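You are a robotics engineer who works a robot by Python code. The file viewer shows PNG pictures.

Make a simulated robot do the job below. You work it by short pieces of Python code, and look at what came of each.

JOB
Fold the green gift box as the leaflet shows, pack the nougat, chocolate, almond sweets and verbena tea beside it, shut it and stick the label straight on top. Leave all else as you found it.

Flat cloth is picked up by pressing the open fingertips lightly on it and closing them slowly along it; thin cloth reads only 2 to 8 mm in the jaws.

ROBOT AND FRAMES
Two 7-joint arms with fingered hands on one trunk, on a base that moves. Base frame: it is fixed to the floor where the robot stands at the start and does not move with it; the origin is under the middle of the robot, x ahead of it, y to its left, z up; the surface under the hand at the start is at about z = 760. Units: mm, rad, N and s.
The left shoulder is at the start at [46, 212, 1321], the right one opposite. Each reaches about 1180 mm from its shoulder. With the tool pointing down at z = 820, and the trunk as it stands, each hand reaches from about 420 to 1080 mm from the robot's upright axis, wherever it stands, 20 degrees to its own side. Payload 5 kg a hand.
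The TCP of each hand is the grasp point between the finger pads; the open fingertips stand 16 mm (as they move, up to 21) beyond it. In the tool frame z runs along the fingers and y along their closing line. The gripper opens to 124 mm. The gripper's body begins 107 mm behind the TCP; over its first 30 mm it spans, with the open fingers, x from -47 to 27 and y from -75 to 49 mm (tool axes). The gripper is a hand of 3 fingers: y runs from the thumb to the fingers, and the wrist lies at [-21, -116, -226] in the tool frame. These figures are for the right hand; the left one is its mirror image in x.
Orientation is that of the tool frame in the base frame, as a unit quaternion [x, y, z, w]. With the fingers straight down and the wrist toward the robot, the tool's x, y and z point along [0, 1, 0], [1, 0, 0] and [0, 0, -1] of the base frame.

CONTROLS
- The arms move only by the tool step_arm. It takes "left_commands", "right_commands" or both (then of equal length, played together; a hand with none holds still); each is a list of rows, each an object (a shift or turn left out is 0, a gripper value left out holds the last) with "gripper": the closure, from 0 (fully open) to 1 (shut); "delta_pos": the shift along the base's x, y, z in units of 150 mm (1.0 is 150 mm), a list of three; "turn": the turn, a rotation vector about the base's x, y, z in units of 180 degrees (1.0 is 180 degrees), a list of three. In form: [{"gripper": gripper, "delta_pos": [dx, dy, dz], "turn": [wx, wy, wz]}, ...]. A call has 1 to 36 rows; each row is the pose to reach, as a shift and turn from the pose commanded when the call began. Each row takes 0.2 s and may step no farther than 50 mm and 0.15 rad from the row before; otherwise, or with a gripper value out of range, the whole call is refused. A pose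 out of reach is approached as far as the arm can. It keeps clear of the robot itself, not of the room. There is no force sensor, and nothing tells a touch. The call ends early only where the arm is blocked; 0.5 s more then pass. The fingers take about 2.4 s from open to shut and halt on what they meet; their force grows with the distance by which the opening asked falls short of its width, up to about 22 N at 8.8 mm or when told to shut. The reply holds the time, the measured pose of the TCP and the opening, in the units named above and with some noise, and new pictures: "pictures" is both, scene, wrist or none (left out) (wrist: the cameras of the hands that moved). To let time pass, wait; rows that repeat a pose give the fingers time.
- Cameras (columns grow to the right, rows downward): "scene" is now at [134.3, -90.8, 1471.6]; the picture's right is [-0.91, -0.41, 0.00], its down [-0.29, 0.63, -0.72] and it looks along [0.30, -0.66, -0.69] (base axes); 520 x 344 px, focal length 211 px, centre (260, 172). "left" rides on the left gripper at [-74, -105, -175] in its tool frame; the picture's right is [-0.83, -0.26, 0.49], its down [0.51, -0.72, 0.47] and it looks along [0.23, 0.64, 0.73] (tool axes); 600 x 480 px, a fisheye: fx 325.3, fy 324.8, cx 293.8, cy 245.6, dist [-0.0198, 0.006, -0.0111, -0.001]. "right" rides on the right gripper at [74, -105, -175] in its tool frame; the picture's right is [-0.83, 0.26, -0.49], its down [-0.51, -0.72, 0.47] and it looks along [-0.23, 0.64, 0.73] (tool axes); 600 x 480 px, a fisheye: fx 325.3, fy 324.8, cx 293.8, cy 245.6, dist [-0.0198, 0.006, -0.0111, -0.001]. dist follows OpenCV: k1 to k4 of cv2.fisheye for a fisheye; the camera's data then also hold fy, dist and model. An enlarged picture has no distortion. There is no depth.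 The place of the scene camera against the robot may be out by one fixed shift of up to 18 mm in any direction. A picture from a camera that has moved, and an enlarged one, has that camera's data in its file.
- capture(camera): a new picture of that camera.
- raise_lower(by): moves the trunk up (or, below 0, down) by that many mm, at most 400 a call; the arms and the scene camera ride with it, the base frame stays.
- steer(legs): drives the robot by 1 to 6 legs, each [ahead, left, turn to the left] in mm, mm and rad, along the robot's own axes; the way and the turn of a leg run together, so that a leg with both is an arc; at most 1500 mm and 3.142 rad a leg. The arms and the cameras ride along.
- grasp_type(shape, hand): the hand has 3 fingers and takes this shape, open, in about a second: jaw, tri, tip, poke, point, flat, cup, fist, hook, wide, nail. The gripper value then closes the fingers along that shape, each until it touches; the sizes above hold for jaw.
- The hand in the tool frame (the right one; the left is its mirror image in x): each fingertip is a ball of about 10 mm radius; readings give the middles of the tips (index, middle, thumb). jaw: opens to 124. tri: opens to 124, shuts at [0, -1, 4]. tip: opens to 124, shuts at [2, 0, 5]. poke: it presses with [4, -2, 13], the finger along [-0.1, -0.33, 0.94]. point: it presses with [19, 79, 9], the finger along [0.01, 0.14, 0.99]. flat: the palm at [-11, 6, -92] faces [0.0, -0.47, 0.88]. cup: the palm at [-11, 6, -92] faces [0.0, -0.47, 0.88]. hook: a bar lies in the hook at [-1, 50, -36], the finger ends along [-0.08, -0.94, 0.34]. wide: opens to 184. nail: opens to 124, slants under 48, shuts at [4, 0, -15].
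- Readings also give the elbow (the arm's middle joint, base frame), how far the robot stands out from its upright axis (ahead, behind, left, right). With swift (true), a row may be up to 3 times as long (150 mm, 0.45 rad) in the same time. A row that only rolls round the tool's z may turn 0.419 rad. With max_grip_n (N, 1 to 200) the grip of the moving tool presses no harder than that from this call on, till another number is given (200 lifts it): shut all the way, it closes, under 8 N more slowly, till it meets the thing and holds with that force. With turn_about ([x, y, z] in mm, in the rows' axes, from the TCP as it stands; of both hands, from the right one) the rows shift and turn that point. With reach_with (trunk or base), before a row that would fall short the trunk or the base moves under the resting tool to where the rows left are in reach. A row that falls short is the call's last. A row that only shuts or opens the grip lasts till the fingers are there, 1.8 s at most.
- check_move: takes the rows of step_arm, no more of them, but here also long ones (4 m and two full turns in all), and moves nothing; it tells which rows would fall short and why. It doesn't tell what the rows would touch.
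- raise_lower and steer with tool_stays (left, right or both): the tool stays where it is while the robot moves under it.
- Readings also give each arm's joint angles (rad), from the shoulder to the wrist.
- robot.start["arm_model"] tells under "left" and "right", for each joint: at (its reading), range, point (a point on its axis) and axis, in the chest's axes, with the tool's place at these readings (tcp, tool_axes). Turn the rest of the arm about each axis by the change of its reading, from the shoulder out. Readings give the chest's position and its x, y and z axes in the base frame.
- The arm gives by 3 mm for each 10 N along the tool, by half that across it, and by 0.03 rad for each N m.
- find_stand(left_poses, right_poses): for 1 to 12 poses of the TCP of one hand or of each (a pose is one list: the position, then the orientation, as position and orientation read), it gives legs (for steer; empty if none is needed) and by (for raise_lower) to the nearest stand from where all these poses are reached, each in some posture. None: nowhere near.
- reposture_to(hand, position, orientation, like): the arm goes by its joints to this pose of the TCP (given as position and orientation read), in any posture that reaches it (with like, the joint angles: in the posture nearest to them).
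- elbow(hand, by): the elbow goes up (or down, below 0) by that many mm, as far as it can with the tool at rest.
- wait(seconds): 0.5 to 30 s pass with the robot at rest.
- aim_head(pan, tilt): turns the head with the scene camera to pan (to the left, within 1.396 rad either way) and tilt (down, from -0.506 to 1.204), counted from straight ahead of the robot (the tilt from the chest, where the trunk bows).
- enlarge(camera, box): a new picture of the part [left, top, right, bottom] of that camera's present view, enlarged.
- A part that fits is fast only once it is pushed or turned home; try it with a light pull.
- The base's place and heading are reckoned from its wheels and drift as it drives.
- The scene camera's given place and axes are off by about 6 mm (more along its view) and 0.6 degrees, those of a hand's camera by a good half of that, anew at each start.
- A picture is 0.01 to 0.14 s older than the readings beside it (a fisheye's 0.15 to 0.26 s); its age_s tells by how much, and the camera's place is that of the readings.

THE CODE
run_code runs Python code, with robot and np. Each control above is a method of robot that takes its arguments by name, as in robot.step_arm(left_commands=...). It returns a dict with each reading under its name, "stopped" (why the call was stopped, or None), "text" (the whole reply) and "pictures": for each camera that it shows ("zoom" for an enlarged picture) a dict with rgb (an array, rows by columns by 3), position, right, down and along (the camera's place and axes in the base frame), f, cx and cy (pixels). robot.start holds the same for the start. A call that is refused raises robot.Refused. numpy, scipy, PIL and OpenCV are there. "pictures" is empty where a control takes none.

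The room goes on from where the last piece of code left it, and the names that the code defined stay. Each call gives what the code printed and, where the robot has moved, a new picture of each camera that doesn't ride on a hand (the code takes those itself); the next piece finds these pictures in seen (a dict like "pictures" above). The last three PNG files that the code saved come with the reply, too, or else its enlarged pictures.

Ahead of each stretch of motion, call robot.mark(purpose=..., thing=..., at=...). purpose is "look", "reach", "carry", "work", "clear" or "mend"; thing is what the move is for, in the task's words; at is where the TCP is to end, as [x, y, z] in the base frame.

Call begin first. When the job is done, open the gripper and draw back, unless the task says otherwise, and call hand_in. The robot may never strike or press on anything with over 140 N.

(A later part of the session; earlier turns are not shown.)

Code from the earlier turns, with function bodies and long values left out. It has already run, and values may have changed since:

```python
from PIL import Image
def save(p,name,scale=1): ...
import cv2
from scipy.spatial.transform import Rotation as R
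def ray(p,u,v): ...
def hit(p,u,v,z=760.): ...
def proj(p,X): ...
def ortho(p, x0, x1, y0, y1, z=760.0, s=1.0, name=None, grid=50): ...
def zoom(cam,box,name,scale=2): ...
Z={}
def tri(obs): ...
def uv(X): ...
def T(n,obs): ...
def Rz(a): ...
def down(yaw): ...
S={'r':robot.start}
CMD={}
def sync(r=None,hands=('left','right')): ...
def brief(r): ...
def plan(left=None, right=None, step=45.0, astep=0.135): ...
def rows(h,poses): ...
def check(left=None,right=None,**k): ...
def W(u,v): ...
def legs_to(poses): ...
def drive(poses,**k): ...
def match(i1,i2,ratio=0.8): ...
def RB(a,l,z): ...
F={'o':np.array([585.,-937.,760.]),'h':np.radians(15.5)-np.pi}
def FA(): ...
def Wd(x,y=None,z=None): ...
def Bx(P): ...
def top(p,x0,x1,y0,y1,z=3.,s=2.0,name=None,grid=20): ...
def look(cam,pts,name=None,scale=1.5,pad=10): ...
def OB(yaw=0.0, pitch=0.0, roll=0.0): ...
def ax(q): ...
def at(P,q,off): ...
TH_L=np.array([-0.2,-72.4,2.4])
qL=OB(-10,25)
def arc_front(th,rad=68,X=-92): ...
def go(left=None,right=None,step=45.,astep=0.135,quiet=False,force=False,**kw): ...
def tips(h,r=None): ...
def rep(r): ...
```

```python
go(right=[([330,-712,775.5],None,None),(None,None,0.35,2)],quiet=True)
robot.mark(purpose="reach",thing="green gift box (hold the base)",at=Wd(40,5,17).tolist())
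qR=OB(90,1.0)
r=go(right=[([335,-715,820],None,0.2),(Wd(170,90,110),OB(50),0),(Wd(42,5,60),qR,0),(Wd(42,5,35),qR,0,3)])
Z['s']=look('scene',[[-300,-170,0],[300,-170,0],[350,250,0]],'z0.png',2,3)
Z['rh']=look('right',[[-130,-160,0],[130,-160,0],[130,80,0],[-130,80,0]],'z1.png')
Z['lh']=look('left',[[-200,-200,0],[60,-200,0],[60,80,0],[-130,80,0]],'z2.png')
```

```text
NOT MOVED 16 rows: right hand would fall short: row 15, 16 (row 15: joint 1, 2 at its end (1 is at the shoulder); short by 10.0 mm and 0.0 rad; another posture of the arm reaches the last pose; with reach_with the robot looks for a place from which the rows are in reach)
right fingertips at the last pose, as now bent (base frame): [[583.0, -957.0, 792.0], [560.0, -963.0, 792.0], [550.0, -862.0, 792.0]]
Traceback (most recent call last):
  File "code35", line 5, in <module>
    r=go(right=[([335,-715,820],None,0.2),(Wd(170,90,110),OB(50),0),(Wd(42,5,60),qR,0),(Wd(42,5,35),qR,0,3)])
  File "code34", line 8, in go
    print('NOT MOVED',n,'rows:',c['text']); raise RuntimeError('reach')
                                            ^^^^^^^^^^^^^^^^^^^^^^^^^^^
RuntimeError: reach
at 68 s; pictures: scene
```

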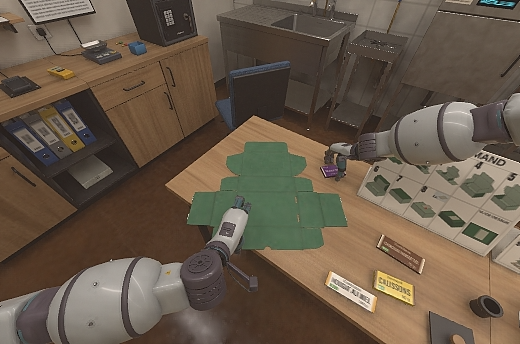

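```python
from scipy.optimize import least_squares
AM=robot.start['arm_model']
def fk(h,q,r=None,pts=False):
    r=r or S['r']; m=AM[h]; Rm=np.eye(3); t=np.zeros(3); J=[]
    for i in range(7):
        a=np.array(m['axis'][i]); a=a/np.linalg.norm(a); p=np.array(m['point'][i]); Ri=R.from_rotvec(a*(q[i]-m['at'][i])).as_matrix()
        J.append(Rm@p+t); t=Rm@(p-Ri@p)+t; Rm=Rm@Ri
    C=np.array(r['chest axes']).T; c=np.array(r['chest position'])
    P=C@(Rm@np.array(m['tcp'])+t)+c; Q=R.from_matrix(C@Rm@np.array(m['tool_axes']).T)
    return (P,Q,np.array([C@j+c for j in J])) if pts else (P,Q)
for h in ('left','right'):
    P,Q,J=fk(h,S['r'][h+'_joint angles'],pts=True); print((P-S['r'][h+'_position']).round(1),(Q*R.from_quat(S['r'][h+'_orientation']).inv()).magnitude().round(3),Bx(J).round().tolist())
def iks(h,P,Q,n=60,seed=0,show=True):
    rg=np.array(AM[h]['range']); rs=np.random.RandomState(seed); sol=[]
    def f(q):
        p,o=fk(h,q); return np.r_[p-P,200*(o*Q.inv()).as_rotvec()]
    for i in range(n):
        s=least_squares(f,rs.uniform(rg[:,0],rg[:,1]),bounds=(rg[:,0],rg[:,1]),max_nfev=40)
        if s.cost<1: sol.append(s.x)
    sol.sort(key=lambda q:(np.sign(q[5]),fk(h,q,pts=True)[2][3][2]))
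    if show:
        for q in sol: print(q.round(2),'elb',Bx(fk(h,q,pts=True)[2][3]).round(),'marg',np.minimum(q-rg[:,0],rg[:,1]-q).min().round(2))
    return sol
iks('right',Wd(42,5,17),qR,40);
print(S['r']['text'])
```

```text
Traceback (most recent call last):
  File "code36", line 13, in <module>
    P,Q,J=fk(h,S['r'][h+'_joint angles'],pts=True); print((P-S['r'][h+'_position']).round(1),(Q*R.from_quat(S['r'][h+'_orientation']).inv()).magnitude().round(3),Bx(J).round().tolist())
                                                                                             ^^^^^^^^^^^^^^^^^^^^^^^^^^^^^^^^^^^^^^^^^^^^^^^^^^^^^^^^^^^^^^^^^
AttributeError: 'float' object has no attribute 'round'
at 68 s; pictures: none, as the robot has not moved
```

```python
for h in ('left','right'):
    P,Q,J=fk(h,S['r'][h+'_joint angles'],pts=True); print((P-S['r'][h+'_position']).round(1),round((Q*R.from_quat(S['r'][h+'_orientation']).inv()).magnitude(),3),Bx(J).round().tolist())
def iks(h,P,Q,n=60,seed=0,show=True):
    rg=np.array(AM[h]['range']); rs=np.random.RandomState(seed); sol=[]
    def f(q):
        p,o=fk(h,q); return np.r_[p-P,200*(o*Q.inv()).as_rotvec()]
    for i in range(n):
        s=least_squares(f,rs.uniform(rg[:,0],rg[:,1]),bounds=(rg[:,0],rg[:,1]),max_nfev=40)
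        if s.cost<1: sol.append(s.x)
    sol.sort(key=lambda q:(np.sign(q[5]),fk(h,q,pts=True)[2][3][2]))
    if show:
        for q in sol: print(q.round(2),'elb',Bx(fk(h,q,pts=True)[2][3]).round(),'marg',np.minimum(q-rg[:,0],rg[:,1]-q).min().round(2))
    return sol
iks('right',Wd(42,5,17),qR,40);
print(S['r']['text'])
```

```text
[ 0.1 -0.9 -0.7] 0.004 [[-145.0, -576.0, 559.0], [-229.0, -576.0, 559.0], [-337.0, -537.0, 473.0], [-567.0, -427.0, 253.0], [-433.0, -376.0, 224.0], [-140.0, -311.0, 226.0], [-132.0, -263.0, 201.0]]
[ 0.6  0.  -2.1] 0.004 [[111.0, -575.0, 559.0], [194.0, -575.0, 559.0], [286.0, -465.0, 568.0], [483.0, -192.0, 561.0], [452.0, -89.0, 462.0], [331.0, 75.0, 241.0], [325.0, 107.0, 197.0]]
[ 0.66 -0.3   0.25  1.64  0.33 -1.98 -1.58] elb [  61. -393.  135.] marg 0.03
[ 0.66 -0.32  0.27  1.64  0.3  -1.99 -1.6 ] elb [  53. -391.  139.] marg 0.02
[ 0.7   0.29 -0.38  1.64  1.02 -1.57 -1.07] elb [ 320. -375.  141.] marg 0.44
[ 0.8   0.47 -0.62  1.64  1.19 -1.38 -0.97] elb [ 391. -349.  184.] marg 0.63
[ 0.94  0.59 -0.86  1.64  1.34 -1.2  -0.91] elb [ 439. -319.  235.] marg 0.8
[ 0.94  0.6  -0.88  1.64  1.34 -1.19 -0.91] elb [ 441. -317.  238.] marg 0.81
[ 1.27  0.73 -1.37  1.64  1.6  -0.89 -0.88] elb [ 484. -260.  342.] marg 0.87
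[ 1.33  0.73 -1.46  1.64  1.64 -0.84 -0.88] elb [ 486. -251.  358.] marg 0.87
[ 1.65  0.7  -1.92  1.64  1.93 -0.58 -0.96] elb [ 477. -201.  453.] marg 0.65
[ 1.96  0.53 -2.41  1.64  2.66 -0.33 -1.45] elb [ 415. -149.  559.] marg 0.16
[ 1.31  0.73 -1.42  1.64 -1.52  0.86  2.26] elb [ 486. -255.  352.] marg 0.74
[ 1.35  0.73 -1.49  1.64 -1.49  0.82  2.26] elb [ 487. -247.  365.] marg 0.74
[ 1.37  0.73 -1.51  1.64 -1.47  0.81  2.26] elb [ 487. -245.  370.] marg 0.74
[ 1.45  0.73 -1.63  1.64 -1.41  0.75  2.25] elb [ 487. -233.  393.] marg 0.76
[ 2.04  0.44 -2.56  1.64 -0.02  0.3   1.31] elb [ 380. -133.  591.] marg 0.01
time: 67.8
left_position: [715.1, -998.5, 832.0]
left_orientation: [0.72, -0.659, -0.147, 0.16]
left_opening: 123.8
left_shape: jaw
left_fingertips: [[-8.9, 71.3, 3.7], [15.4, 71.3, 4.6], [-0.2, -72.4, 2.4]]
left_joint angles: [0.754, 0.852, -1.299, 2.32, -0.426, -1.23, 1.372]
left_elbow: [1139.8, -1383.7, 1014.8]
right_position: [327.0, -715.2, 777.6]
right_orientation: [0.844, -0.536, 0.0, 0.001]
right_opening: 78.9
right_shape: jaw
right_fingertips: [[7.9, 49.2, 4.6], [-16.3, 49.4, 4.6], [-0.1, -50.9, 3.1]]
right_joint angles: [-1.166, 2.443, 0.674, 1.454, 0.721, -0.307, 1.421]
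right_elbow: [643.3, -431.2, 1319.8]
right joints allow a turn about the tool's z of: [0.698, -0.349]
trunk travel left (down, up): [-506.0, 58.0]
robot x, y, heading: [1187.7, -806.3, -2.884]
stands out: [898.0, 260.0, 633.0, 597.0]
chest position: [1158.9, -811.7, 1325.4]
chest axes: [[-0.9144, -0.2467, -0.3208], [0.2605, -0.9655, 0.0], [-0.3097, -0.0836, 0.9471]]
head pan, tilt: [-0.002, 0.848]
at 68 s; pictures: none, as the robot has not moved
```

```python
robot.mark(purpose="reach",thing="green gift box (hold the base)",at=Wd(40,5,17).tolist())
r=go(right=[([335,-715,820],None,0.2),(Wd(220,60,170),OB(35),0),(Wd(190,0,230),OB(45),0)])
q0=np.array(r['right_joint angles'])
sol=iks('right',Wd(110,10,190),OB(75),40)
```

```text
t 70.4
 left: tcp [-83.7, -117.1, 72.0] err [0.3, -0.8, -0.8] aerr 0.1 open 123.8 tips [[-63.5, -53.5, 98.9], [-87.4, -49.0, 98.1], [-94.6, -180.8, 39.1]] elb [-568.0, -427.0, 250.0] j [0.76, 0.85, -1.3, 2.33, -0.42, -1.23, 1.37]
 right: tcp [185.7, 0.1, 232.8] err [-4.3, 0.1, 2.8] aerr 0.0 open 119.5 tips [[129.4, 44.4, 228.6], [147.0, 61.5, 228.2], [236.4, -51.1, 230.8]] elb [478.0, -273.0, 797.0] j [-0.48, 2.48, 0.26, 2.09, 0.78, -0.07, 1.16]
[ 0.76  0.09  0.    1.9   0.79 -2.   -0.87] elb [ 237. -345.  139.] marg 0.01
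[ 0.76  0.22 -0.1   1.9   0.92 -1.9  -0.78] elb [ 294. -346.  148.] marg 0.11
[ 0.98  0.72 -0.64  1.9   1.32 -1.38 -0.53] elb [ 493. -326.  277.] marg 0.61
[ 1.05  0.78 -0.75  1.9   1.37 -1.29 -0.51] elb [ 513. -319.  306.] marg 0.61
[ 1.06  0.79 -0.76  1.9   1.37 -1.28 -0.5 ] elb [ 516. -319.  310.] marg 0.61
[ 1.17  0.86 -0.93  1.9   1.44 -1.17 -0.48] elb [ 537. -310.  350.] marg 0.61
[ 1.18  0.86 -0.94  1.9   1.44 -1.17 -0.48] elb [ 538. -309.  352.] marg 0.61
[ 1.34  0.92 -1.16  1.9   1.52 -1.04 -0.47] elb [ 554. -298.  402.] marg 0.61
[ 1.41  0.93 -1.25  1.9   1.55 -0.99 -0.47] elb [ 558. -294.  421.] marg 0.61
[ 1.48  0.95 -1.34  1.9   1.58 -0.95 -0.47] elb [ 562. -289.  439.] marg 0.61
[ 2.23  0.81 -2.33  1.9   2.1  -0.44 -0.68] elb [ 523. -235.  647.] marg 0.24
[-0.72  2.52  0.49  1.9   2.82 -0.26 -1.28] elb [ 457. -211.  729.] marg 0.04
[ 0.97  0.71 -0.63  1.9  -1.83  1.38  2.61] elb [ 491. -326.  275.] marg 0.39
[ 1.33  0.92 -1.15  1.9  -1.63  1.04  2.67] elb [ 554. -299.  400.] marg 0.33
[ 1.69  0.96 -1.62  1.9  -1.47  0.81  2.66] elb [ 565. -276.  494.] marg 0.34
[ 1.79  0.95 -1.73  1.9  -1.43  0.75  2.65] elb [ 563. -270.  517.] marg 0.35
[ 2.36  0.69 -2.55  1.9  -0.66  0.31  2.16] elb [ 484. -220.  702.] marg 0.02
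[-0.7   2.56  0.44  1.9  -0.11  0.25  1.68] elb [ 443. -207.  742.] marg 0.0
at 70 s; pictures: scene
```

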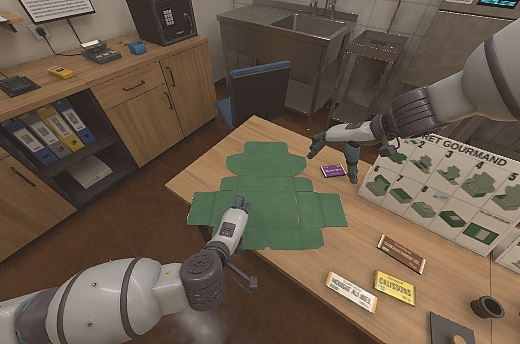

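```python
for q1 in ([1.17,0.86,-0.93,1.9,1.44,-1.17,-0.48],[1.41,0.93,-1.25,1.9,1.55,-0.99,-0.47]):
    q1=np.array(q1)
    for s in np.linspace(0,1,9):
        P,Q,J=fk('right',q0+(q1-q0)*s,pts=True); print(round(s,2),Bx(P).round(),'elb',Bx(J[3]).round(),'wr',Bx(J[5]).round(),ax(Q)[2])
    print()
```

```text
0.0 [186.   1. 233.] elb [ 481. -273.  797.] wr [283. -66. 459.] [-0. -0. -1.]
0.12 [336.  39. 283.] elb [ 556. -366.  796.] wr [390. -80. 501.] [ 0.12  0.15 -0.98]
0.25 [454.  29. 299.] elb [ 615. -451.  756.] wr [ 473. -110.  511.] [ 0.2   0.18 -0.96]
0.38 [520.   0. 275.] elb [ 654. -513.  684.] wr [ 524. -137.  490.] [ 0.22  0.14 -0.96]
0.5 [524. -20. 227.] elb [ 672. -540.  594.] wr [ 537. -144.  449.] [ 0.17  0.08 -0.98]
0.62 [468. -22. 178.] elb [ 669. -528.  501.] wr [ 509. -125.  407.] [ 0.1   0.02 -1.  ]
0.75 [367.  -8. 151.] elb [ 644. -479.  421.] wr [445. -85. 380.] [ 0.03 -0.02 -1.  ]
0.88 [242.   8. 156.] elb [ 600. -402.  368.] wr [349. -38. 382.] [-0.01 -0.04 -1.  ]
1.0 [113.  10. 190.] elb [ 538. -311.  351.] wr [230.   1. 415.] [ 0. -0. -1.]

0.0 [186.   1. 233.] elb [ 481. -273.  797.] wr [283. -66. 459.] [-0. -0. -1.]
0.12 [346.  35. 286.] elb [ 554. -372.  803.] wr [399. -84. 505.] [ 0.12  0.14 -0.98]
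0.25 [468.  19. 303.] elb [ 612. -462.  767.] wr [ 488. -119.  515.] [ 0.19  0.17 -0.97]
0.38 [530. -11. 276.] elb [ 652. -525.  697.] wr [ 540. -149.  490.] [ 0.18  0.14 -0.97]
0.5 [525. -29. 225.] elb [ 671. -548.  609.] wr [ 549. -155.  444.] [ 0.12  0.09 -0.99]
0.62 [458. -24. 176.] elb [ 671. -529.  520.] wr [ 515. -132.  399.] [ 0.03  0.04 -1.  ]
0.75 [350.  -6. 152.] elb [ 651. -471.  451.] wr [443. -87. 375.] [-0.04 -0.01 -1.  ]
0.88 [225.  10. 160.] elb [ 612. -386.  415.] wr [343. -36. 381.] [-0.05 -0.03 -1.  ]
1.0 [107.  11. 191.] elb [ 557. -292.  420.] wr [225.   1. 416.] [-0.  0. -1.]
at 70 s; pictures: none, as the robot has not moved
```

```python
def repost(h,P,q,like):
    r=robot.reposture_to(hand=h,position=Wd(P).tolist(),orientation=q.as_quat().tolist(),like=list(map(float,like)))
    CMD[h]=[Wd(P),q]; rep(r); print(r['stopped']); return r
r=repost('right',[90,-10,230],OB(75),[1.3,0.92,-1.1,2.0,1.5,-1.1,-0.45])
r=go(right=[(Wd(42,3,70),qR,0),(Wd(42,3,35),qR,0,3)])
Z['s']=look('scene',[[-300,-170,0],[300,-170,0],[350,250,0]],'z0.png',2,3)
Z['rh']=look('right',[[-130,-160,0],[130,-160,0],[130,80,0],[-130,80,0]],'z1.png')
Z['lh']=look('left',[[-200,-200,0],[60,-200,0],[60,80,0],[-130,80,0]],'z2.png')
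```

```text
t 77.6
 left: tcp [-83.8, -117.3, 72.0] err [0.2, -1.0, -0.8] aerr 0.1 open 123.8 tips [[-63.7, -53.7, 98.9], [-87.5, -49.1, 98.1], [-94.7, -180.9, 39.1]] elb [-566.0, -423.0, 252.0] j [0.76, 0.85, -1.31, 2.32, -0.43, -1.23, 1.38]
 right: tcp [89.8, -9.4, 229.7] err [-0.2, 0.6, -0.3] aerr 0.3 open 119.5 tips [[18.8, 0.5, 225.7], [25.5, 24.1, 225.2], [159.4, -28.1, 227.6]] elb [544.0, -295.0, 391.0] j [1.3, 0.89, -1.05, 1.98, 1.48, -1.13, -0.38]
None
t 79.5
 left: tcp [-83.8, -117.2, 72.2] err [0.2, -0.9, -0.6] aerr 0.1 open 123.8 tips [[-63.6, -53.6, 99.1], [-87.5, -49.0, 98.3], [-94.7, -180.8, 39.3]] elb [-566.0, -423.0, 252.0] j [0.76, 0.85, -1.31, 2.32, -0.43, -1.23, 1.38]
 right: tcp [40.8, 3.7, 36.1] err [-1.2, 0.7, 1.1] aerr 0.2 open 119.5 tips [[-30.4, -4.5, 33.2], [-29.9, 20.0, 32.8], [112.9, 3.2, 32.8]] elb [480.0, -282.0, 303.0] j [1.14, 0.7, -1.16, 1.67, 1.49, -1.03, -0.85]
at 79 s; pictures: scene, z0.png, z1.png, z2.png
```

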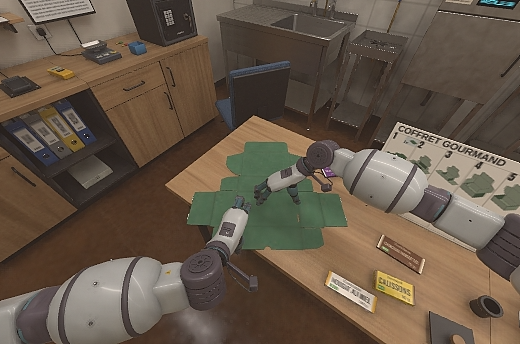

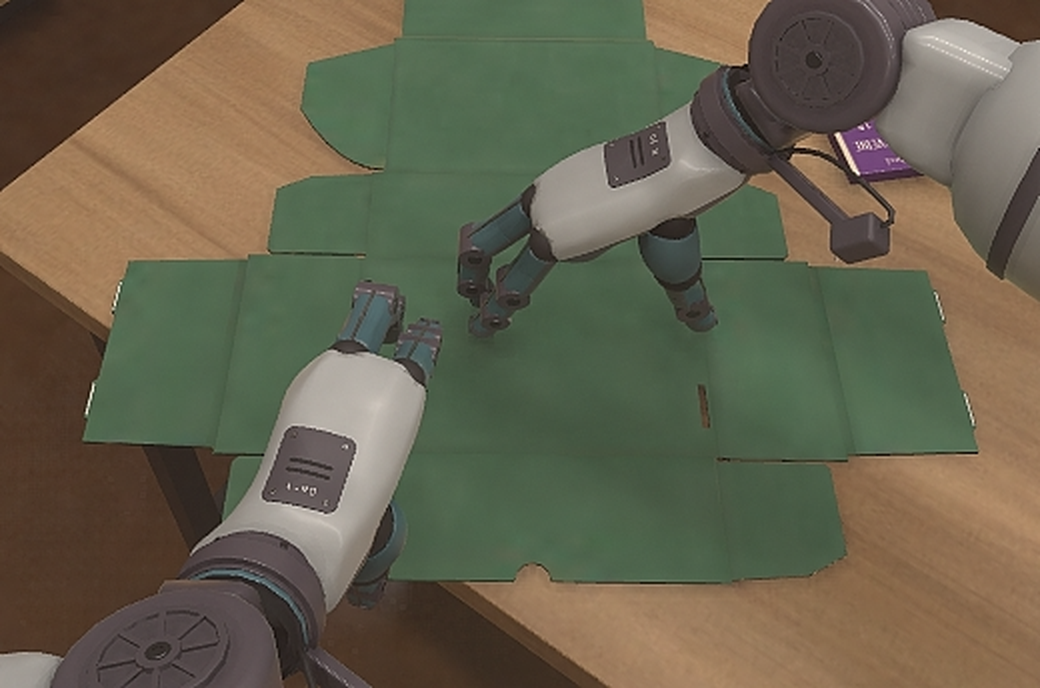

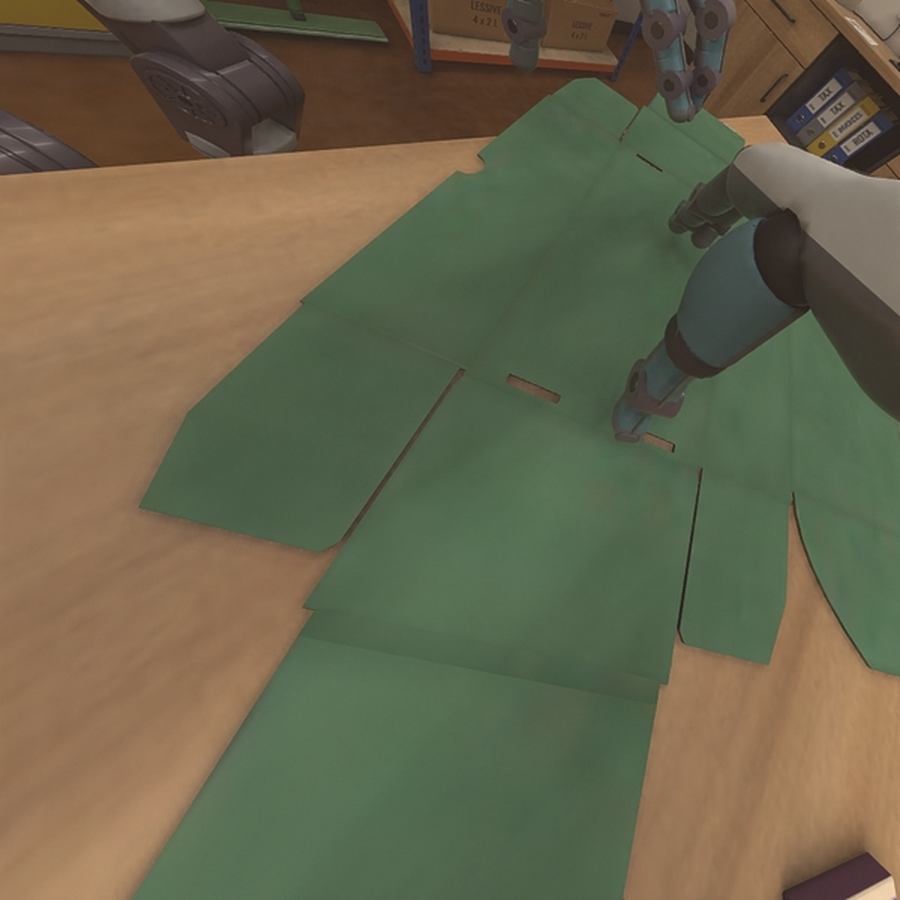

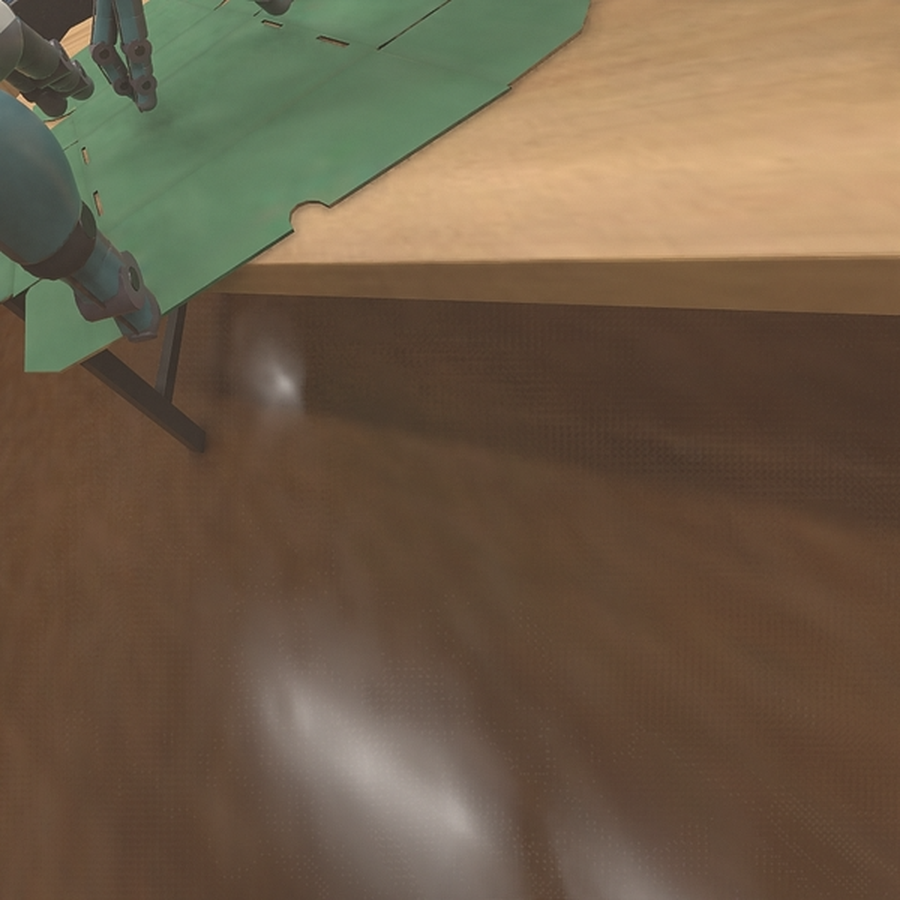

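```python
Z['lh2']=look('left',[[-130,-160,0],[130,-160,0],[130,80,0],[-100,80,0]],None)
a=top(Z['rh'],-220,310,-180,180,z=2,s=2.2,name='o1.png'); b=top(Z['lh2'],-220,310,-180,180,z=2,s=2.2,name='o2.png'); c=top(Z['s'],-220,310,-180,180,z=2,s=2.2,name='o3.png')
```

```text
at 79 s; pictures: o1.png, o2.png, o3.png
```

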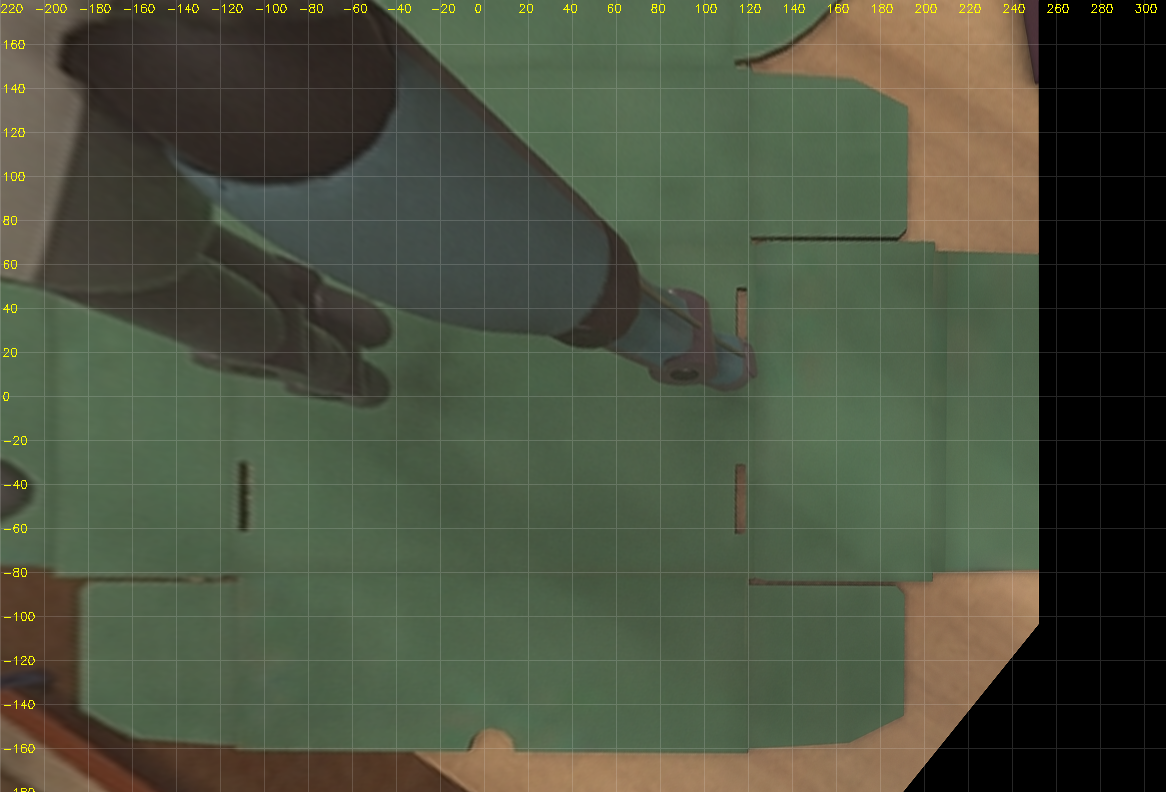

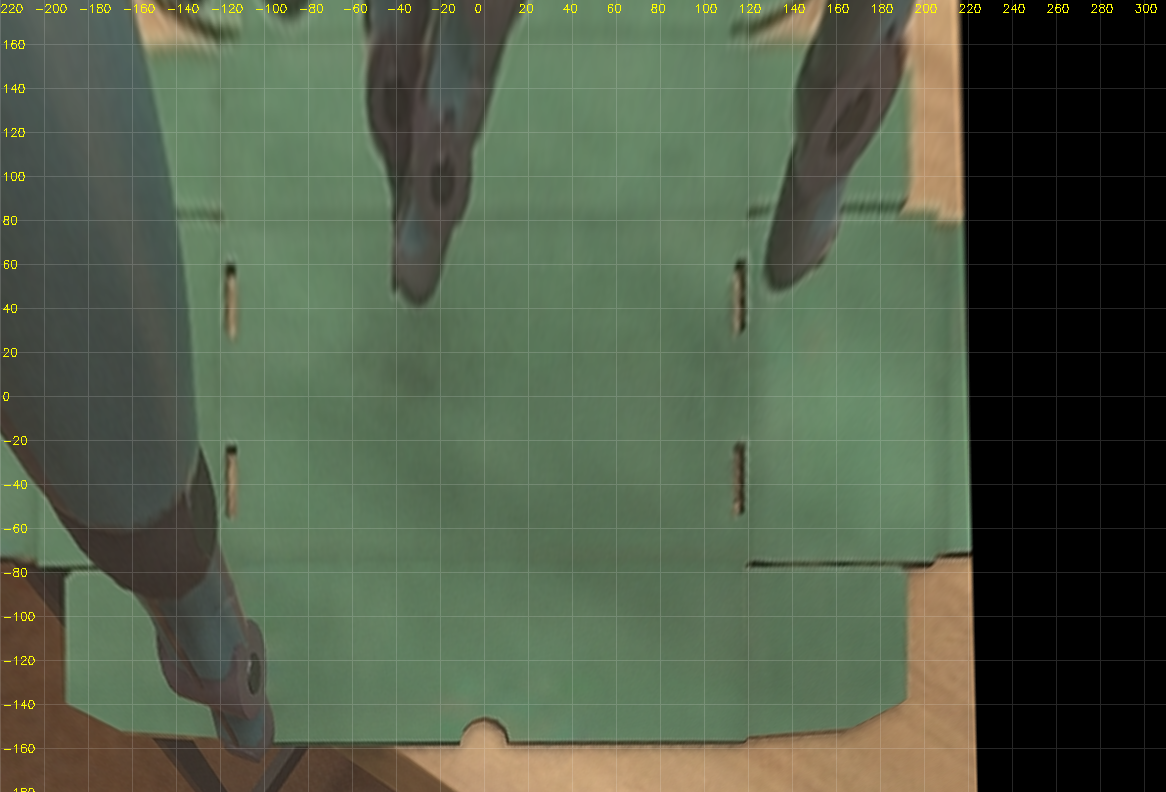

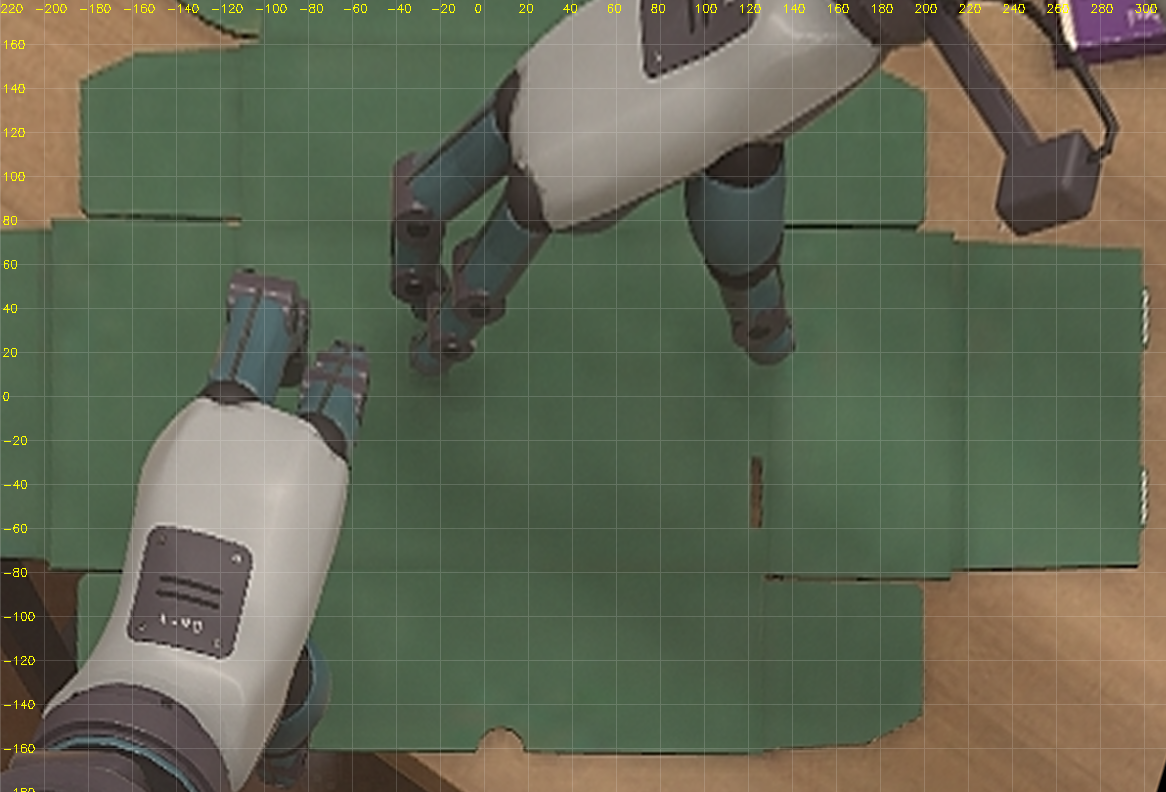

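```python
def overlay(p,r=None,scale=1.0,extra=()):
    im=np.ascontiguousarray(p['rgb']).astype(np.uint8); im=cv2.resize(im,None,fx=scale,fy=scale,interpolation=cv2.INTER_CUBIC)
    for h in ('left','right'):
        for t in Wd(tips(h,r)):
            d=t-np.array(p['position'])
            if d@np.array(p['along'])<20: continue
            d=d/np.linalg.norm(d); a=np.cross(d,[0,0,1.]); a/=np.linalg.norm(a); b=np.cross(d,a)
            c=np.array([t+10*(np.cos(x)*a+np.sin(x)*b) for x in np.linspace(0,2*np.pi,25)])
            cv2.polylines(im,[((proj(p,c)+0.5)*scale*16-8).astype(np.int32)],True,(255,255,0),1,cv2.LINE_AA,4)
    for pl in extra: cv2.polylines(im,[((proj(p,Wd(np.array(pl,float)))+0.5)*scale*16-8).astype(np.int32)],False,(255,60,60),1,cv2.LINE_AA,4)
    return im
CAL={}
ims=[];keys=[]
for cam in ('left','right','scene'):
    for h,i in (('left',0),('left',2),('right',0),('right',2)):
        t=tips(h)[i]; q=look(cam,[t+[-22,-22,-22],t+[22,22,22],t+[22,-22,22],t+[-22,22,-22]],None,pad=2); CAL[cam,h,i]=(q,Wd(t))
        im=overlay(q,scale=330/q['rgb'].shape[1]); c=np.zeros((330,330,3),np.uint8); c[:im.shape[0],:im.shape[1]]=im[:330,:330]; ims.append(c); keys.append((cam,h,i))
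Image.fromarray(np.vstack([np.hstack(ims[i*4:i*4+4]) for i in range(3)])).save('o1.png')
top(Z['lh'],-220,310,-180,180,z=2,s=2.2,name='o2.png');
```

```text
at 79 s; pictures: o1.png, o2.png
```

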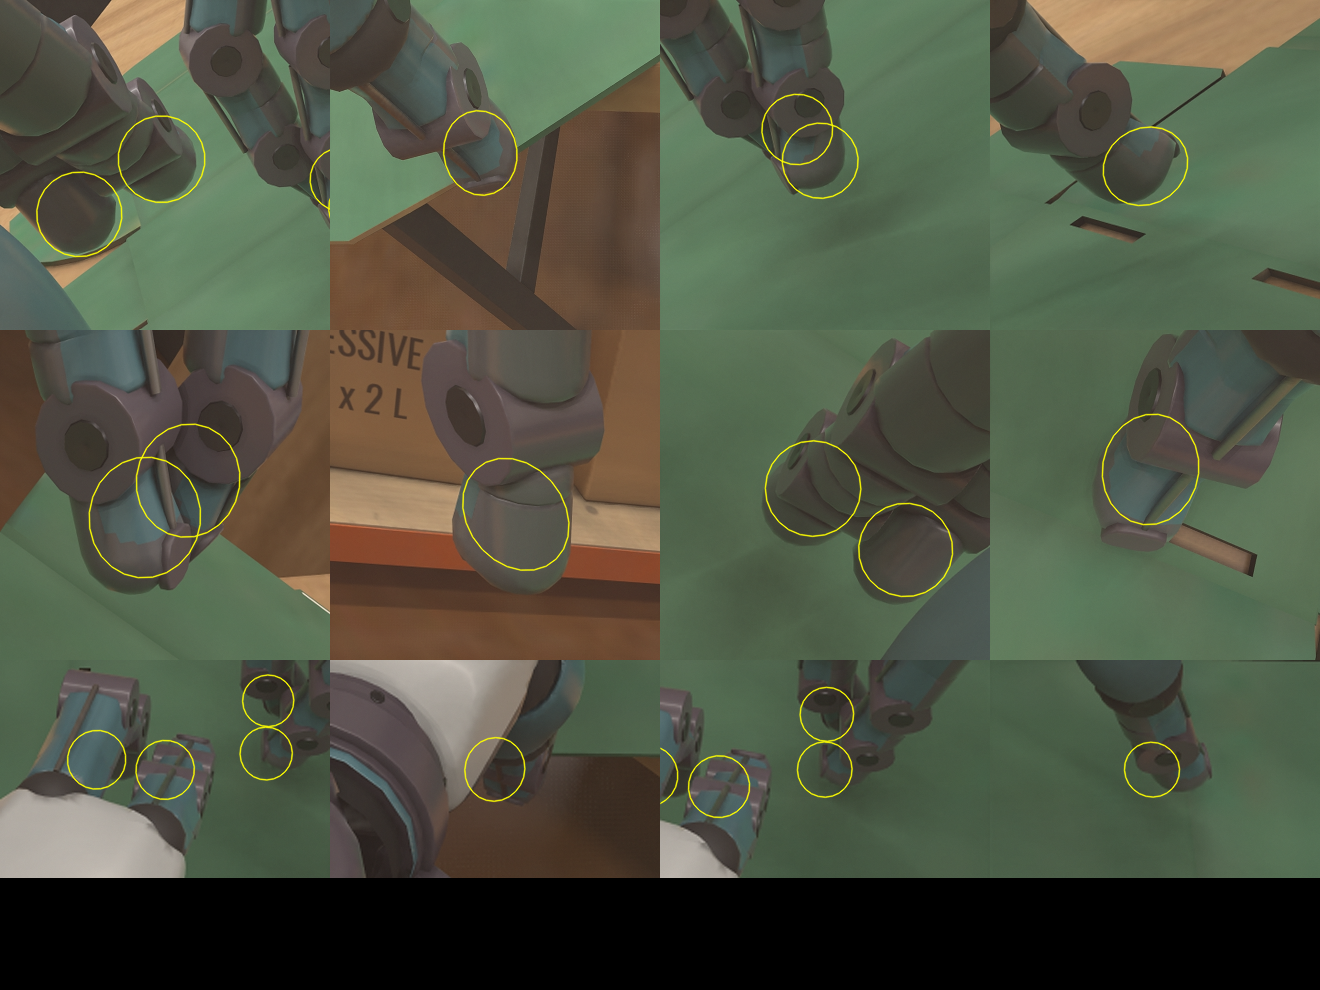

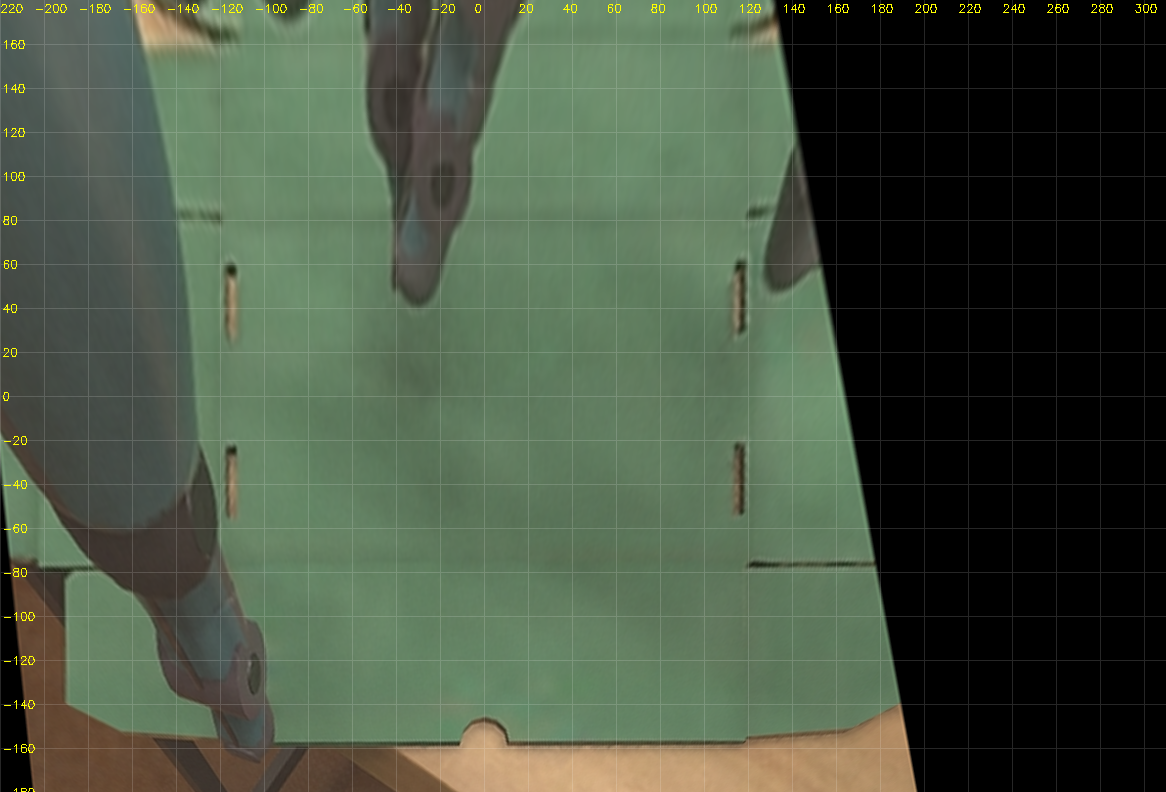

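```python
COR={c:np.zeros(6) for c in ('left','right','scene')}
def cor(p,x):
    M=np.array([p['right'],p['down'],p['along']],float); q=dict(p)
    q['position']=np.array(p['position'])+x[:3]@M; M2=R.from_rotvec(x[3:]/1000).as_matrix().T@M
    q['right'],q['down'],q['along']=M2; return q
OBS=[] # cam, picture, pixel, point id or known xyz, sigma mm
def tv(cam,p,d):
    for k,(u,v) in d.items(): OBS.append((cam,p,proj(p,Wd(-220+u/2.2,180-v/2.2,2)),k,0.6))
tv('right',Z['rh'],dict(A=(741,499),C=(243,496),E=(491,729),F=(749,753),G=(904,716),H=(80,710),I=(908,106),J=(932,580),K=(935,242)))
tv('left',Z['lh2'],dict(A=(739,479),B=(740,295),C=(231,481),E=(484,717),F=(746,740),G=(907,699),H=(67,704),J=(933,563)))
tv('scene',Z['s'],dict(A=(756,492),E=(501,727),F=(762,753),G=(922,715),I=(926,91),J=(950,578),K=(953,232)))
def tile(cam,h,i,u,v,j=None,sg=1.0):
    q,X=CAL[cam,h,i]; s=330/q['rgb'].shape[1]
    OBS.append((cam,q,np.array([u%330,v%330])/s,X if j is None else Wd(tips(h)[j]),sg))
tile('left','left',0,156,160);tile('left','left',0,76,215,1);tile('left','left',2,481,156,sg=1.5);tile('left','right',0,812,155,sg=1.5);tile('left','right',2,1130,166,sg=1.5)
tile('right','left',0,133,538,sg=1.5);tile('right','left',2,513,537,sg=1.5);tile('right','right',0,805,502);tile('right','right',0,900,558,1);tile('right','right',2,1139,498,sg=1.5)
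tile('scene','right',0,845,768,sg=1.5);tile('scene','right',2,1172,770,sg=1.5);tile('scene','left',2,515,775,sg=2)
ids=sorted({o[3] for o in OBS if isinstance(o[3],str)}); cams=['left','right','scene']
def res(x):
    C={c:x[i*6:i*6+6] for i,c in enumerate(cams)}; z=x[18]; P={k:Wd(x[19+2*i],x[20+2*i],z) for i,k in enumerate(ids)}; r=[]
    for cam,p,px,k,sg in OBS:
        q=cor(p,C[cam]); X=P[k] if isinstance(k,str) else k; d=ray(q,*px); w=X-q['position']; r+=list((w-d*(w@d))/sg)
    for c in cams: r+=list(C[c]/(np.array([10,10,10,7,7,7]) if c=='scene' else np.array([2.2,2.2,2.8,4,4,4])))
    return np.array(r+[(z-2.5)/4])
x0=np.zeros(19+2*len(ids)); x0[18]=2
for i,k in enumerate(ids):
    o=[o for o in OBS if isinstance(o[3],str) and o[3]==k][0]; x0[19+2*i:21+2*i]=Bx(hit(o[1],*o[2],762))[:2]
s=least_squares(res,x0); x=s.x
for i,c in enumerate(cams): COR[c]=x[i*6:i*6+6]; print(c,COR[c].round(1))
print('z',x[18],'cost',s.cost,{k:x[19+2*i:21+2*i].round(1).tolist() for i,k in enumerate(ids)})
print(np.linalg.norm(s.fun[:3*len(OBS)].reshape(-1,3),axis=1).round(1))
```

```text
left [ 0.6 -0.  -1.8 -0.4  4.1  4.6]
right [ 2.3 -2.6  0.1  2.  -0.2 -0.8]
scene [-4.9 -0.7 10.7 -4.4 -2.8  0.1]
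z 4.57349881646968 cost 14.245851458708334 {'A': [114.1, -45.9], 'B': [114.9, 36.1], 'C': [-112.5, -45.1], 'E': [0.4, -150.7], 'F': [117.4, -161.7], 'G': [188.4, -144.6], 'H': [-187.0, -143.1], 'I': [189.5, 132.6], 'J': [200.8, -83.3], 'K': [201.8, 70.4]}
[0.7 0.4 0.6 0.7 0.5 0.6 0.6 0.6 0.1 0.4 0.  0.6 0.4 0.3 0.8 0.5 0.3 0.6
 0.5 0.5 0.5 0.6 0.6 0.1 0.4 0.7 1.7 0.8 0.2 0.3 1.  0.6 1.7 1.8 0.5 1.3
 0.6]
at 79 s; pictures: none, as the robot has not moved
```

```python
F['o']=Wd(0.9,-4.6,0); F['h']-=np.radians(0.25)
_look=look
def look(cam,pts,name=None,scale=1.5,pad=10): return cor(_look(cam,pts,name,scale,pad),COR[cam])
def cap(cam): return cor(robot.capture(camera=cam)['pictures'][cam],COR[cam])
qR=OB(90,1.0); qL=OB(-10,25)
def arc_front(th,rad=68,X=-92):
    t=np.radians(th); return np.array([X,-75-rad*np.cos(t)-11*np.sin(t),3+rad*np.sin(t)-11*np.cos(t)])
robot.mark(purpose="reach",thing="green gift box (front wall)",at=at([-95,-150,-16],qL,TH_L).tolist())
r=go(right=[(Wd(30,5,22),qR,0,3),(Wd(30,5,14),qR,0,3)],left=[(at([-96,-178,-12],qL,TH_L),qL,0),(at([-96,-160,-18],qL,TH_L),qL,0)])
print(r['right_fingertips'])
q=look('right',[[-130,-200,-30],[-60,-120,60],[-60,-200,-30],[-130,-120,60]],'z1.png')
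q=look('left',[[-130,-200,-30],[-60,-120,60],[-60,-200,-30],[-130,-120,60]],'z2.png')
```

```text
t 81.1
 left: tcp [-86.0, -99.5, 13.7] err [-1.1, -3.1, -1.1] aerr 0.4 open 124.0 tips [[-66.1, -35.6, 40.2], [-90.0, -31.2, 39.4], [-97.6, -165.6, -18.6]] elb [-555.0, -429.0, 240.0] j [0.73, 0.82, -1.32, 2.18, -0.48, -1.13, 1.44]
 right: tcp [29.0, 6.1, 16.4] err [-1.0, 1.1, 2.4] aerr 0.6 open 118.9 tips [[-42.2, -2.4, 14.0], [-42.5, 22.0, 14.8], [102.1, 5.7, 11.9]] elb [466.0, -277.0, 296.0] j [1.12, 0.67, -1.16, 1.64, 1.48, -1.0, -0.86]
[[8.5, 71.1, 4.2], [-15.9, 71.4, 3.5], [0.3, -73.2, 2.6]]
at 81 s; pictures: scene, z1.png, z2.png
```

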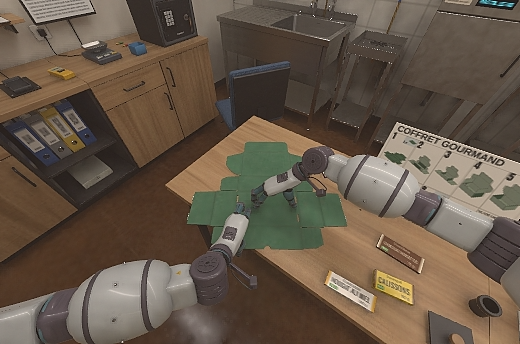

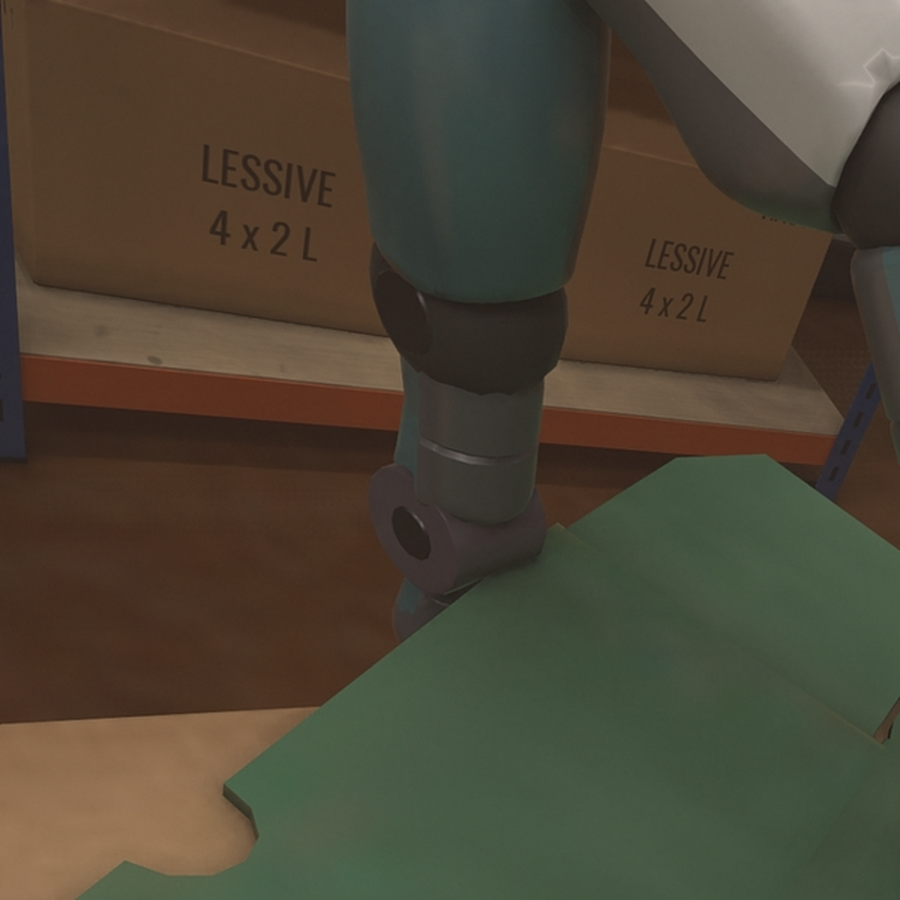

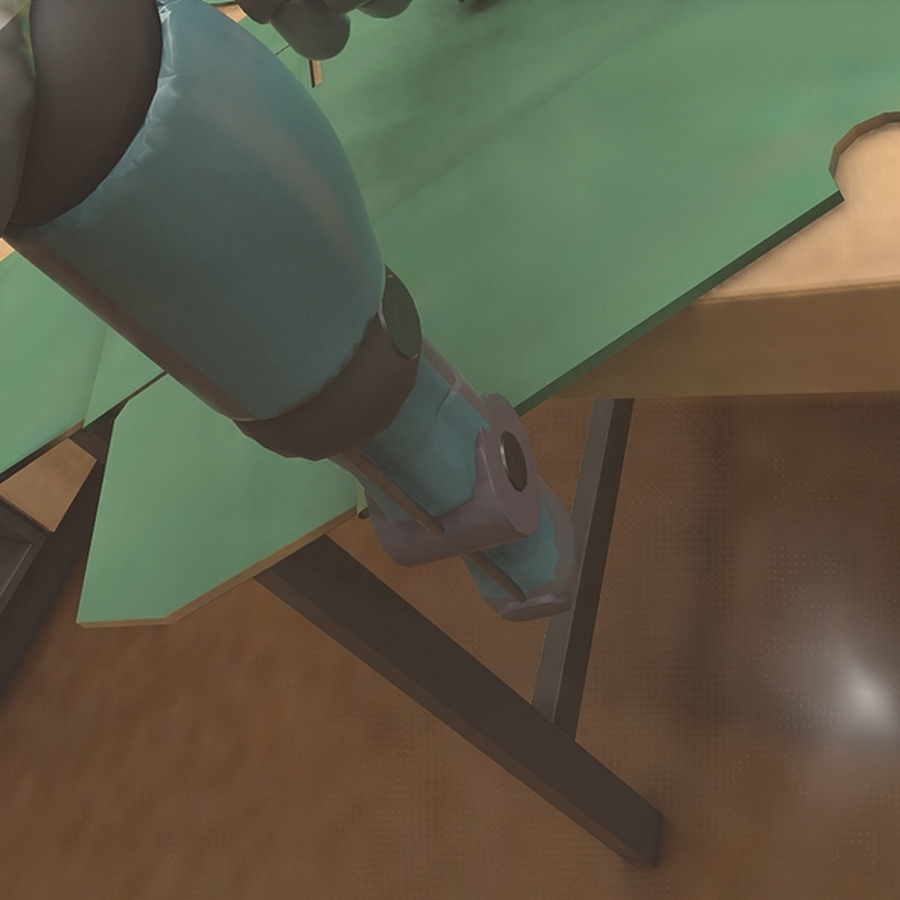

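```python
qL=OB(-3,30); TH_L=np.array([0,-45,3.7])
r=go(left=[(at([-96,-164,-16],qL,TH_L),qL,0.45,4),(at([-96,-153,-13],qL,TH_L),qL,0.45,3)],right=[(Wd(30,5,13),OB(90,0.5),0)])
print(r['left_fingertips'])
q=look('right',[[-130,-200,-30],[-60,-80,60],[-60,-200,-30],[-130,-80,60]],'z1.png')
```

```text
t 83.0
 left: tcp [-92.9, -117.6, 12.7] err [1.1, -1.7, -0.0] aerr 0.3 open 76.6 tips [[-83.1, -77.6, 29.9], [-106.1, -76.3, 29.5], [-95.9, -162.0, -17.1]] elb [-547.0, -458.0, 220.0] j [0.64, 0.8, -1.31, 2.19, -0.68, -1.25, 1.53]
 right: tcp [29.5, 5.0, 16.7] err [-0.5, -0.0, 3.7] aerr 0.8 open 118.8 tips [[-41.6, -3.4, 14.0], [-43.0, 21.8, 13.4], [101.4, 4.9, 12.7]] elb [467.0, -276.0, 298.0] j [1.13, 0.68, -1.18, 1.65, 1.48, -0.99, -0.85]
[[-7.6, 43.7, 5.2], [15.5, 43.5, 5.5], [0.5, -53.4, 3.7]]
at 83 s; pictures: scene, z1.png
```

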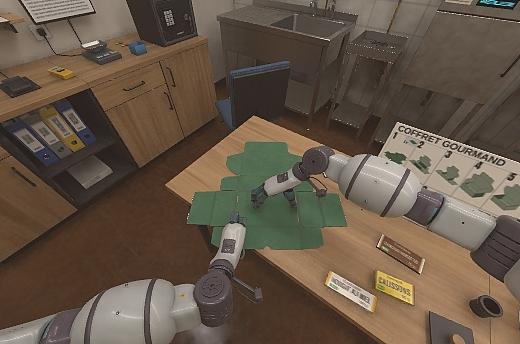

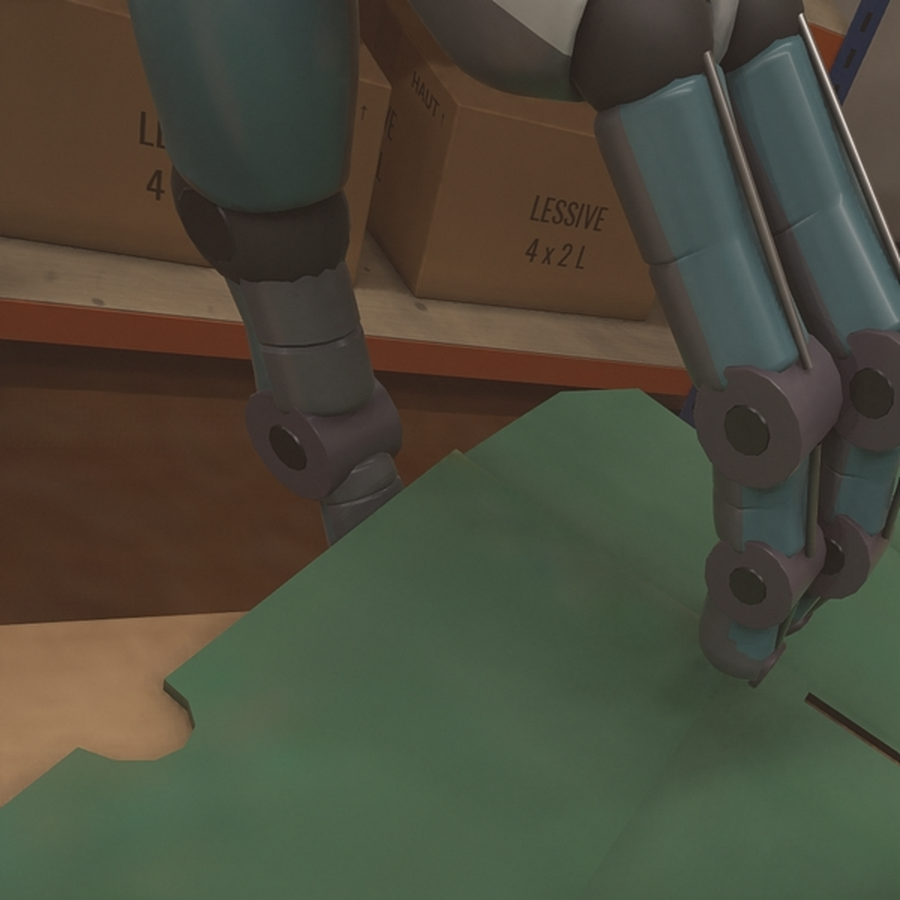

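```python
robot.mark(purpose="work",thing="green gift box (front wall)",at=at(arc_front(118),qL,TH_L).tolist())
TH_L=np.array([0,-48,3.7])
def arc_front(th,rad=72,X=-96):
    t=np.radians(th); return np.array([X,-75-rad*np.cos(t)-11*np.sin(t),3+rad*np.sin(t)-11*np.cos(t)])
r=go(left=[(at(arc_front(t,rad),qL,TH_L),qL,0.45) for t,rad in ((4,80),(10,78),(20,75),(30,72))])
print(r['left_fingertips'])
q=look('right',[[-130,-200,-30],[-60,-80,80],[120,-200,0],[-130,-80,80],[120,-70,50]],'z1.png')
```

```text
t 84.5
 left: tcp [-95.5, -106.0, 58.1] err [-1.6, -2.8, 1.4] aerr 0.3 open 69.4 tips [[-85.3, -66.7, 75.6], [-108.7, -64.7, 74.9], [-98.9, -144.9, 31.7]] elb [-550.0, -444.0, 231.0] j [0.68, 0.81, -1.28, 2.26, -0.6, -1.29, 1.46]
 right: tcp [29.6, 6.5, 18.6] err [-0.4, 1.5, 5.6] aerr 1.1 open 116.0 tips [[-41.6, -1.5, 16.1], [-43.2, 22.7, 16.0], [101.4, 6.0, 14.3]] elb [470.0, -273.0, 295.0] j [1.13, 0.68, -1.18, 1.65, 1.48, -0.99, -0.85]
[[-8.0, 43.3, 4.6], [15.5, 43.5, 5.5], [1.2, -47.0, 3.5]]
at 86 s; pictures: scene, z1.png
```

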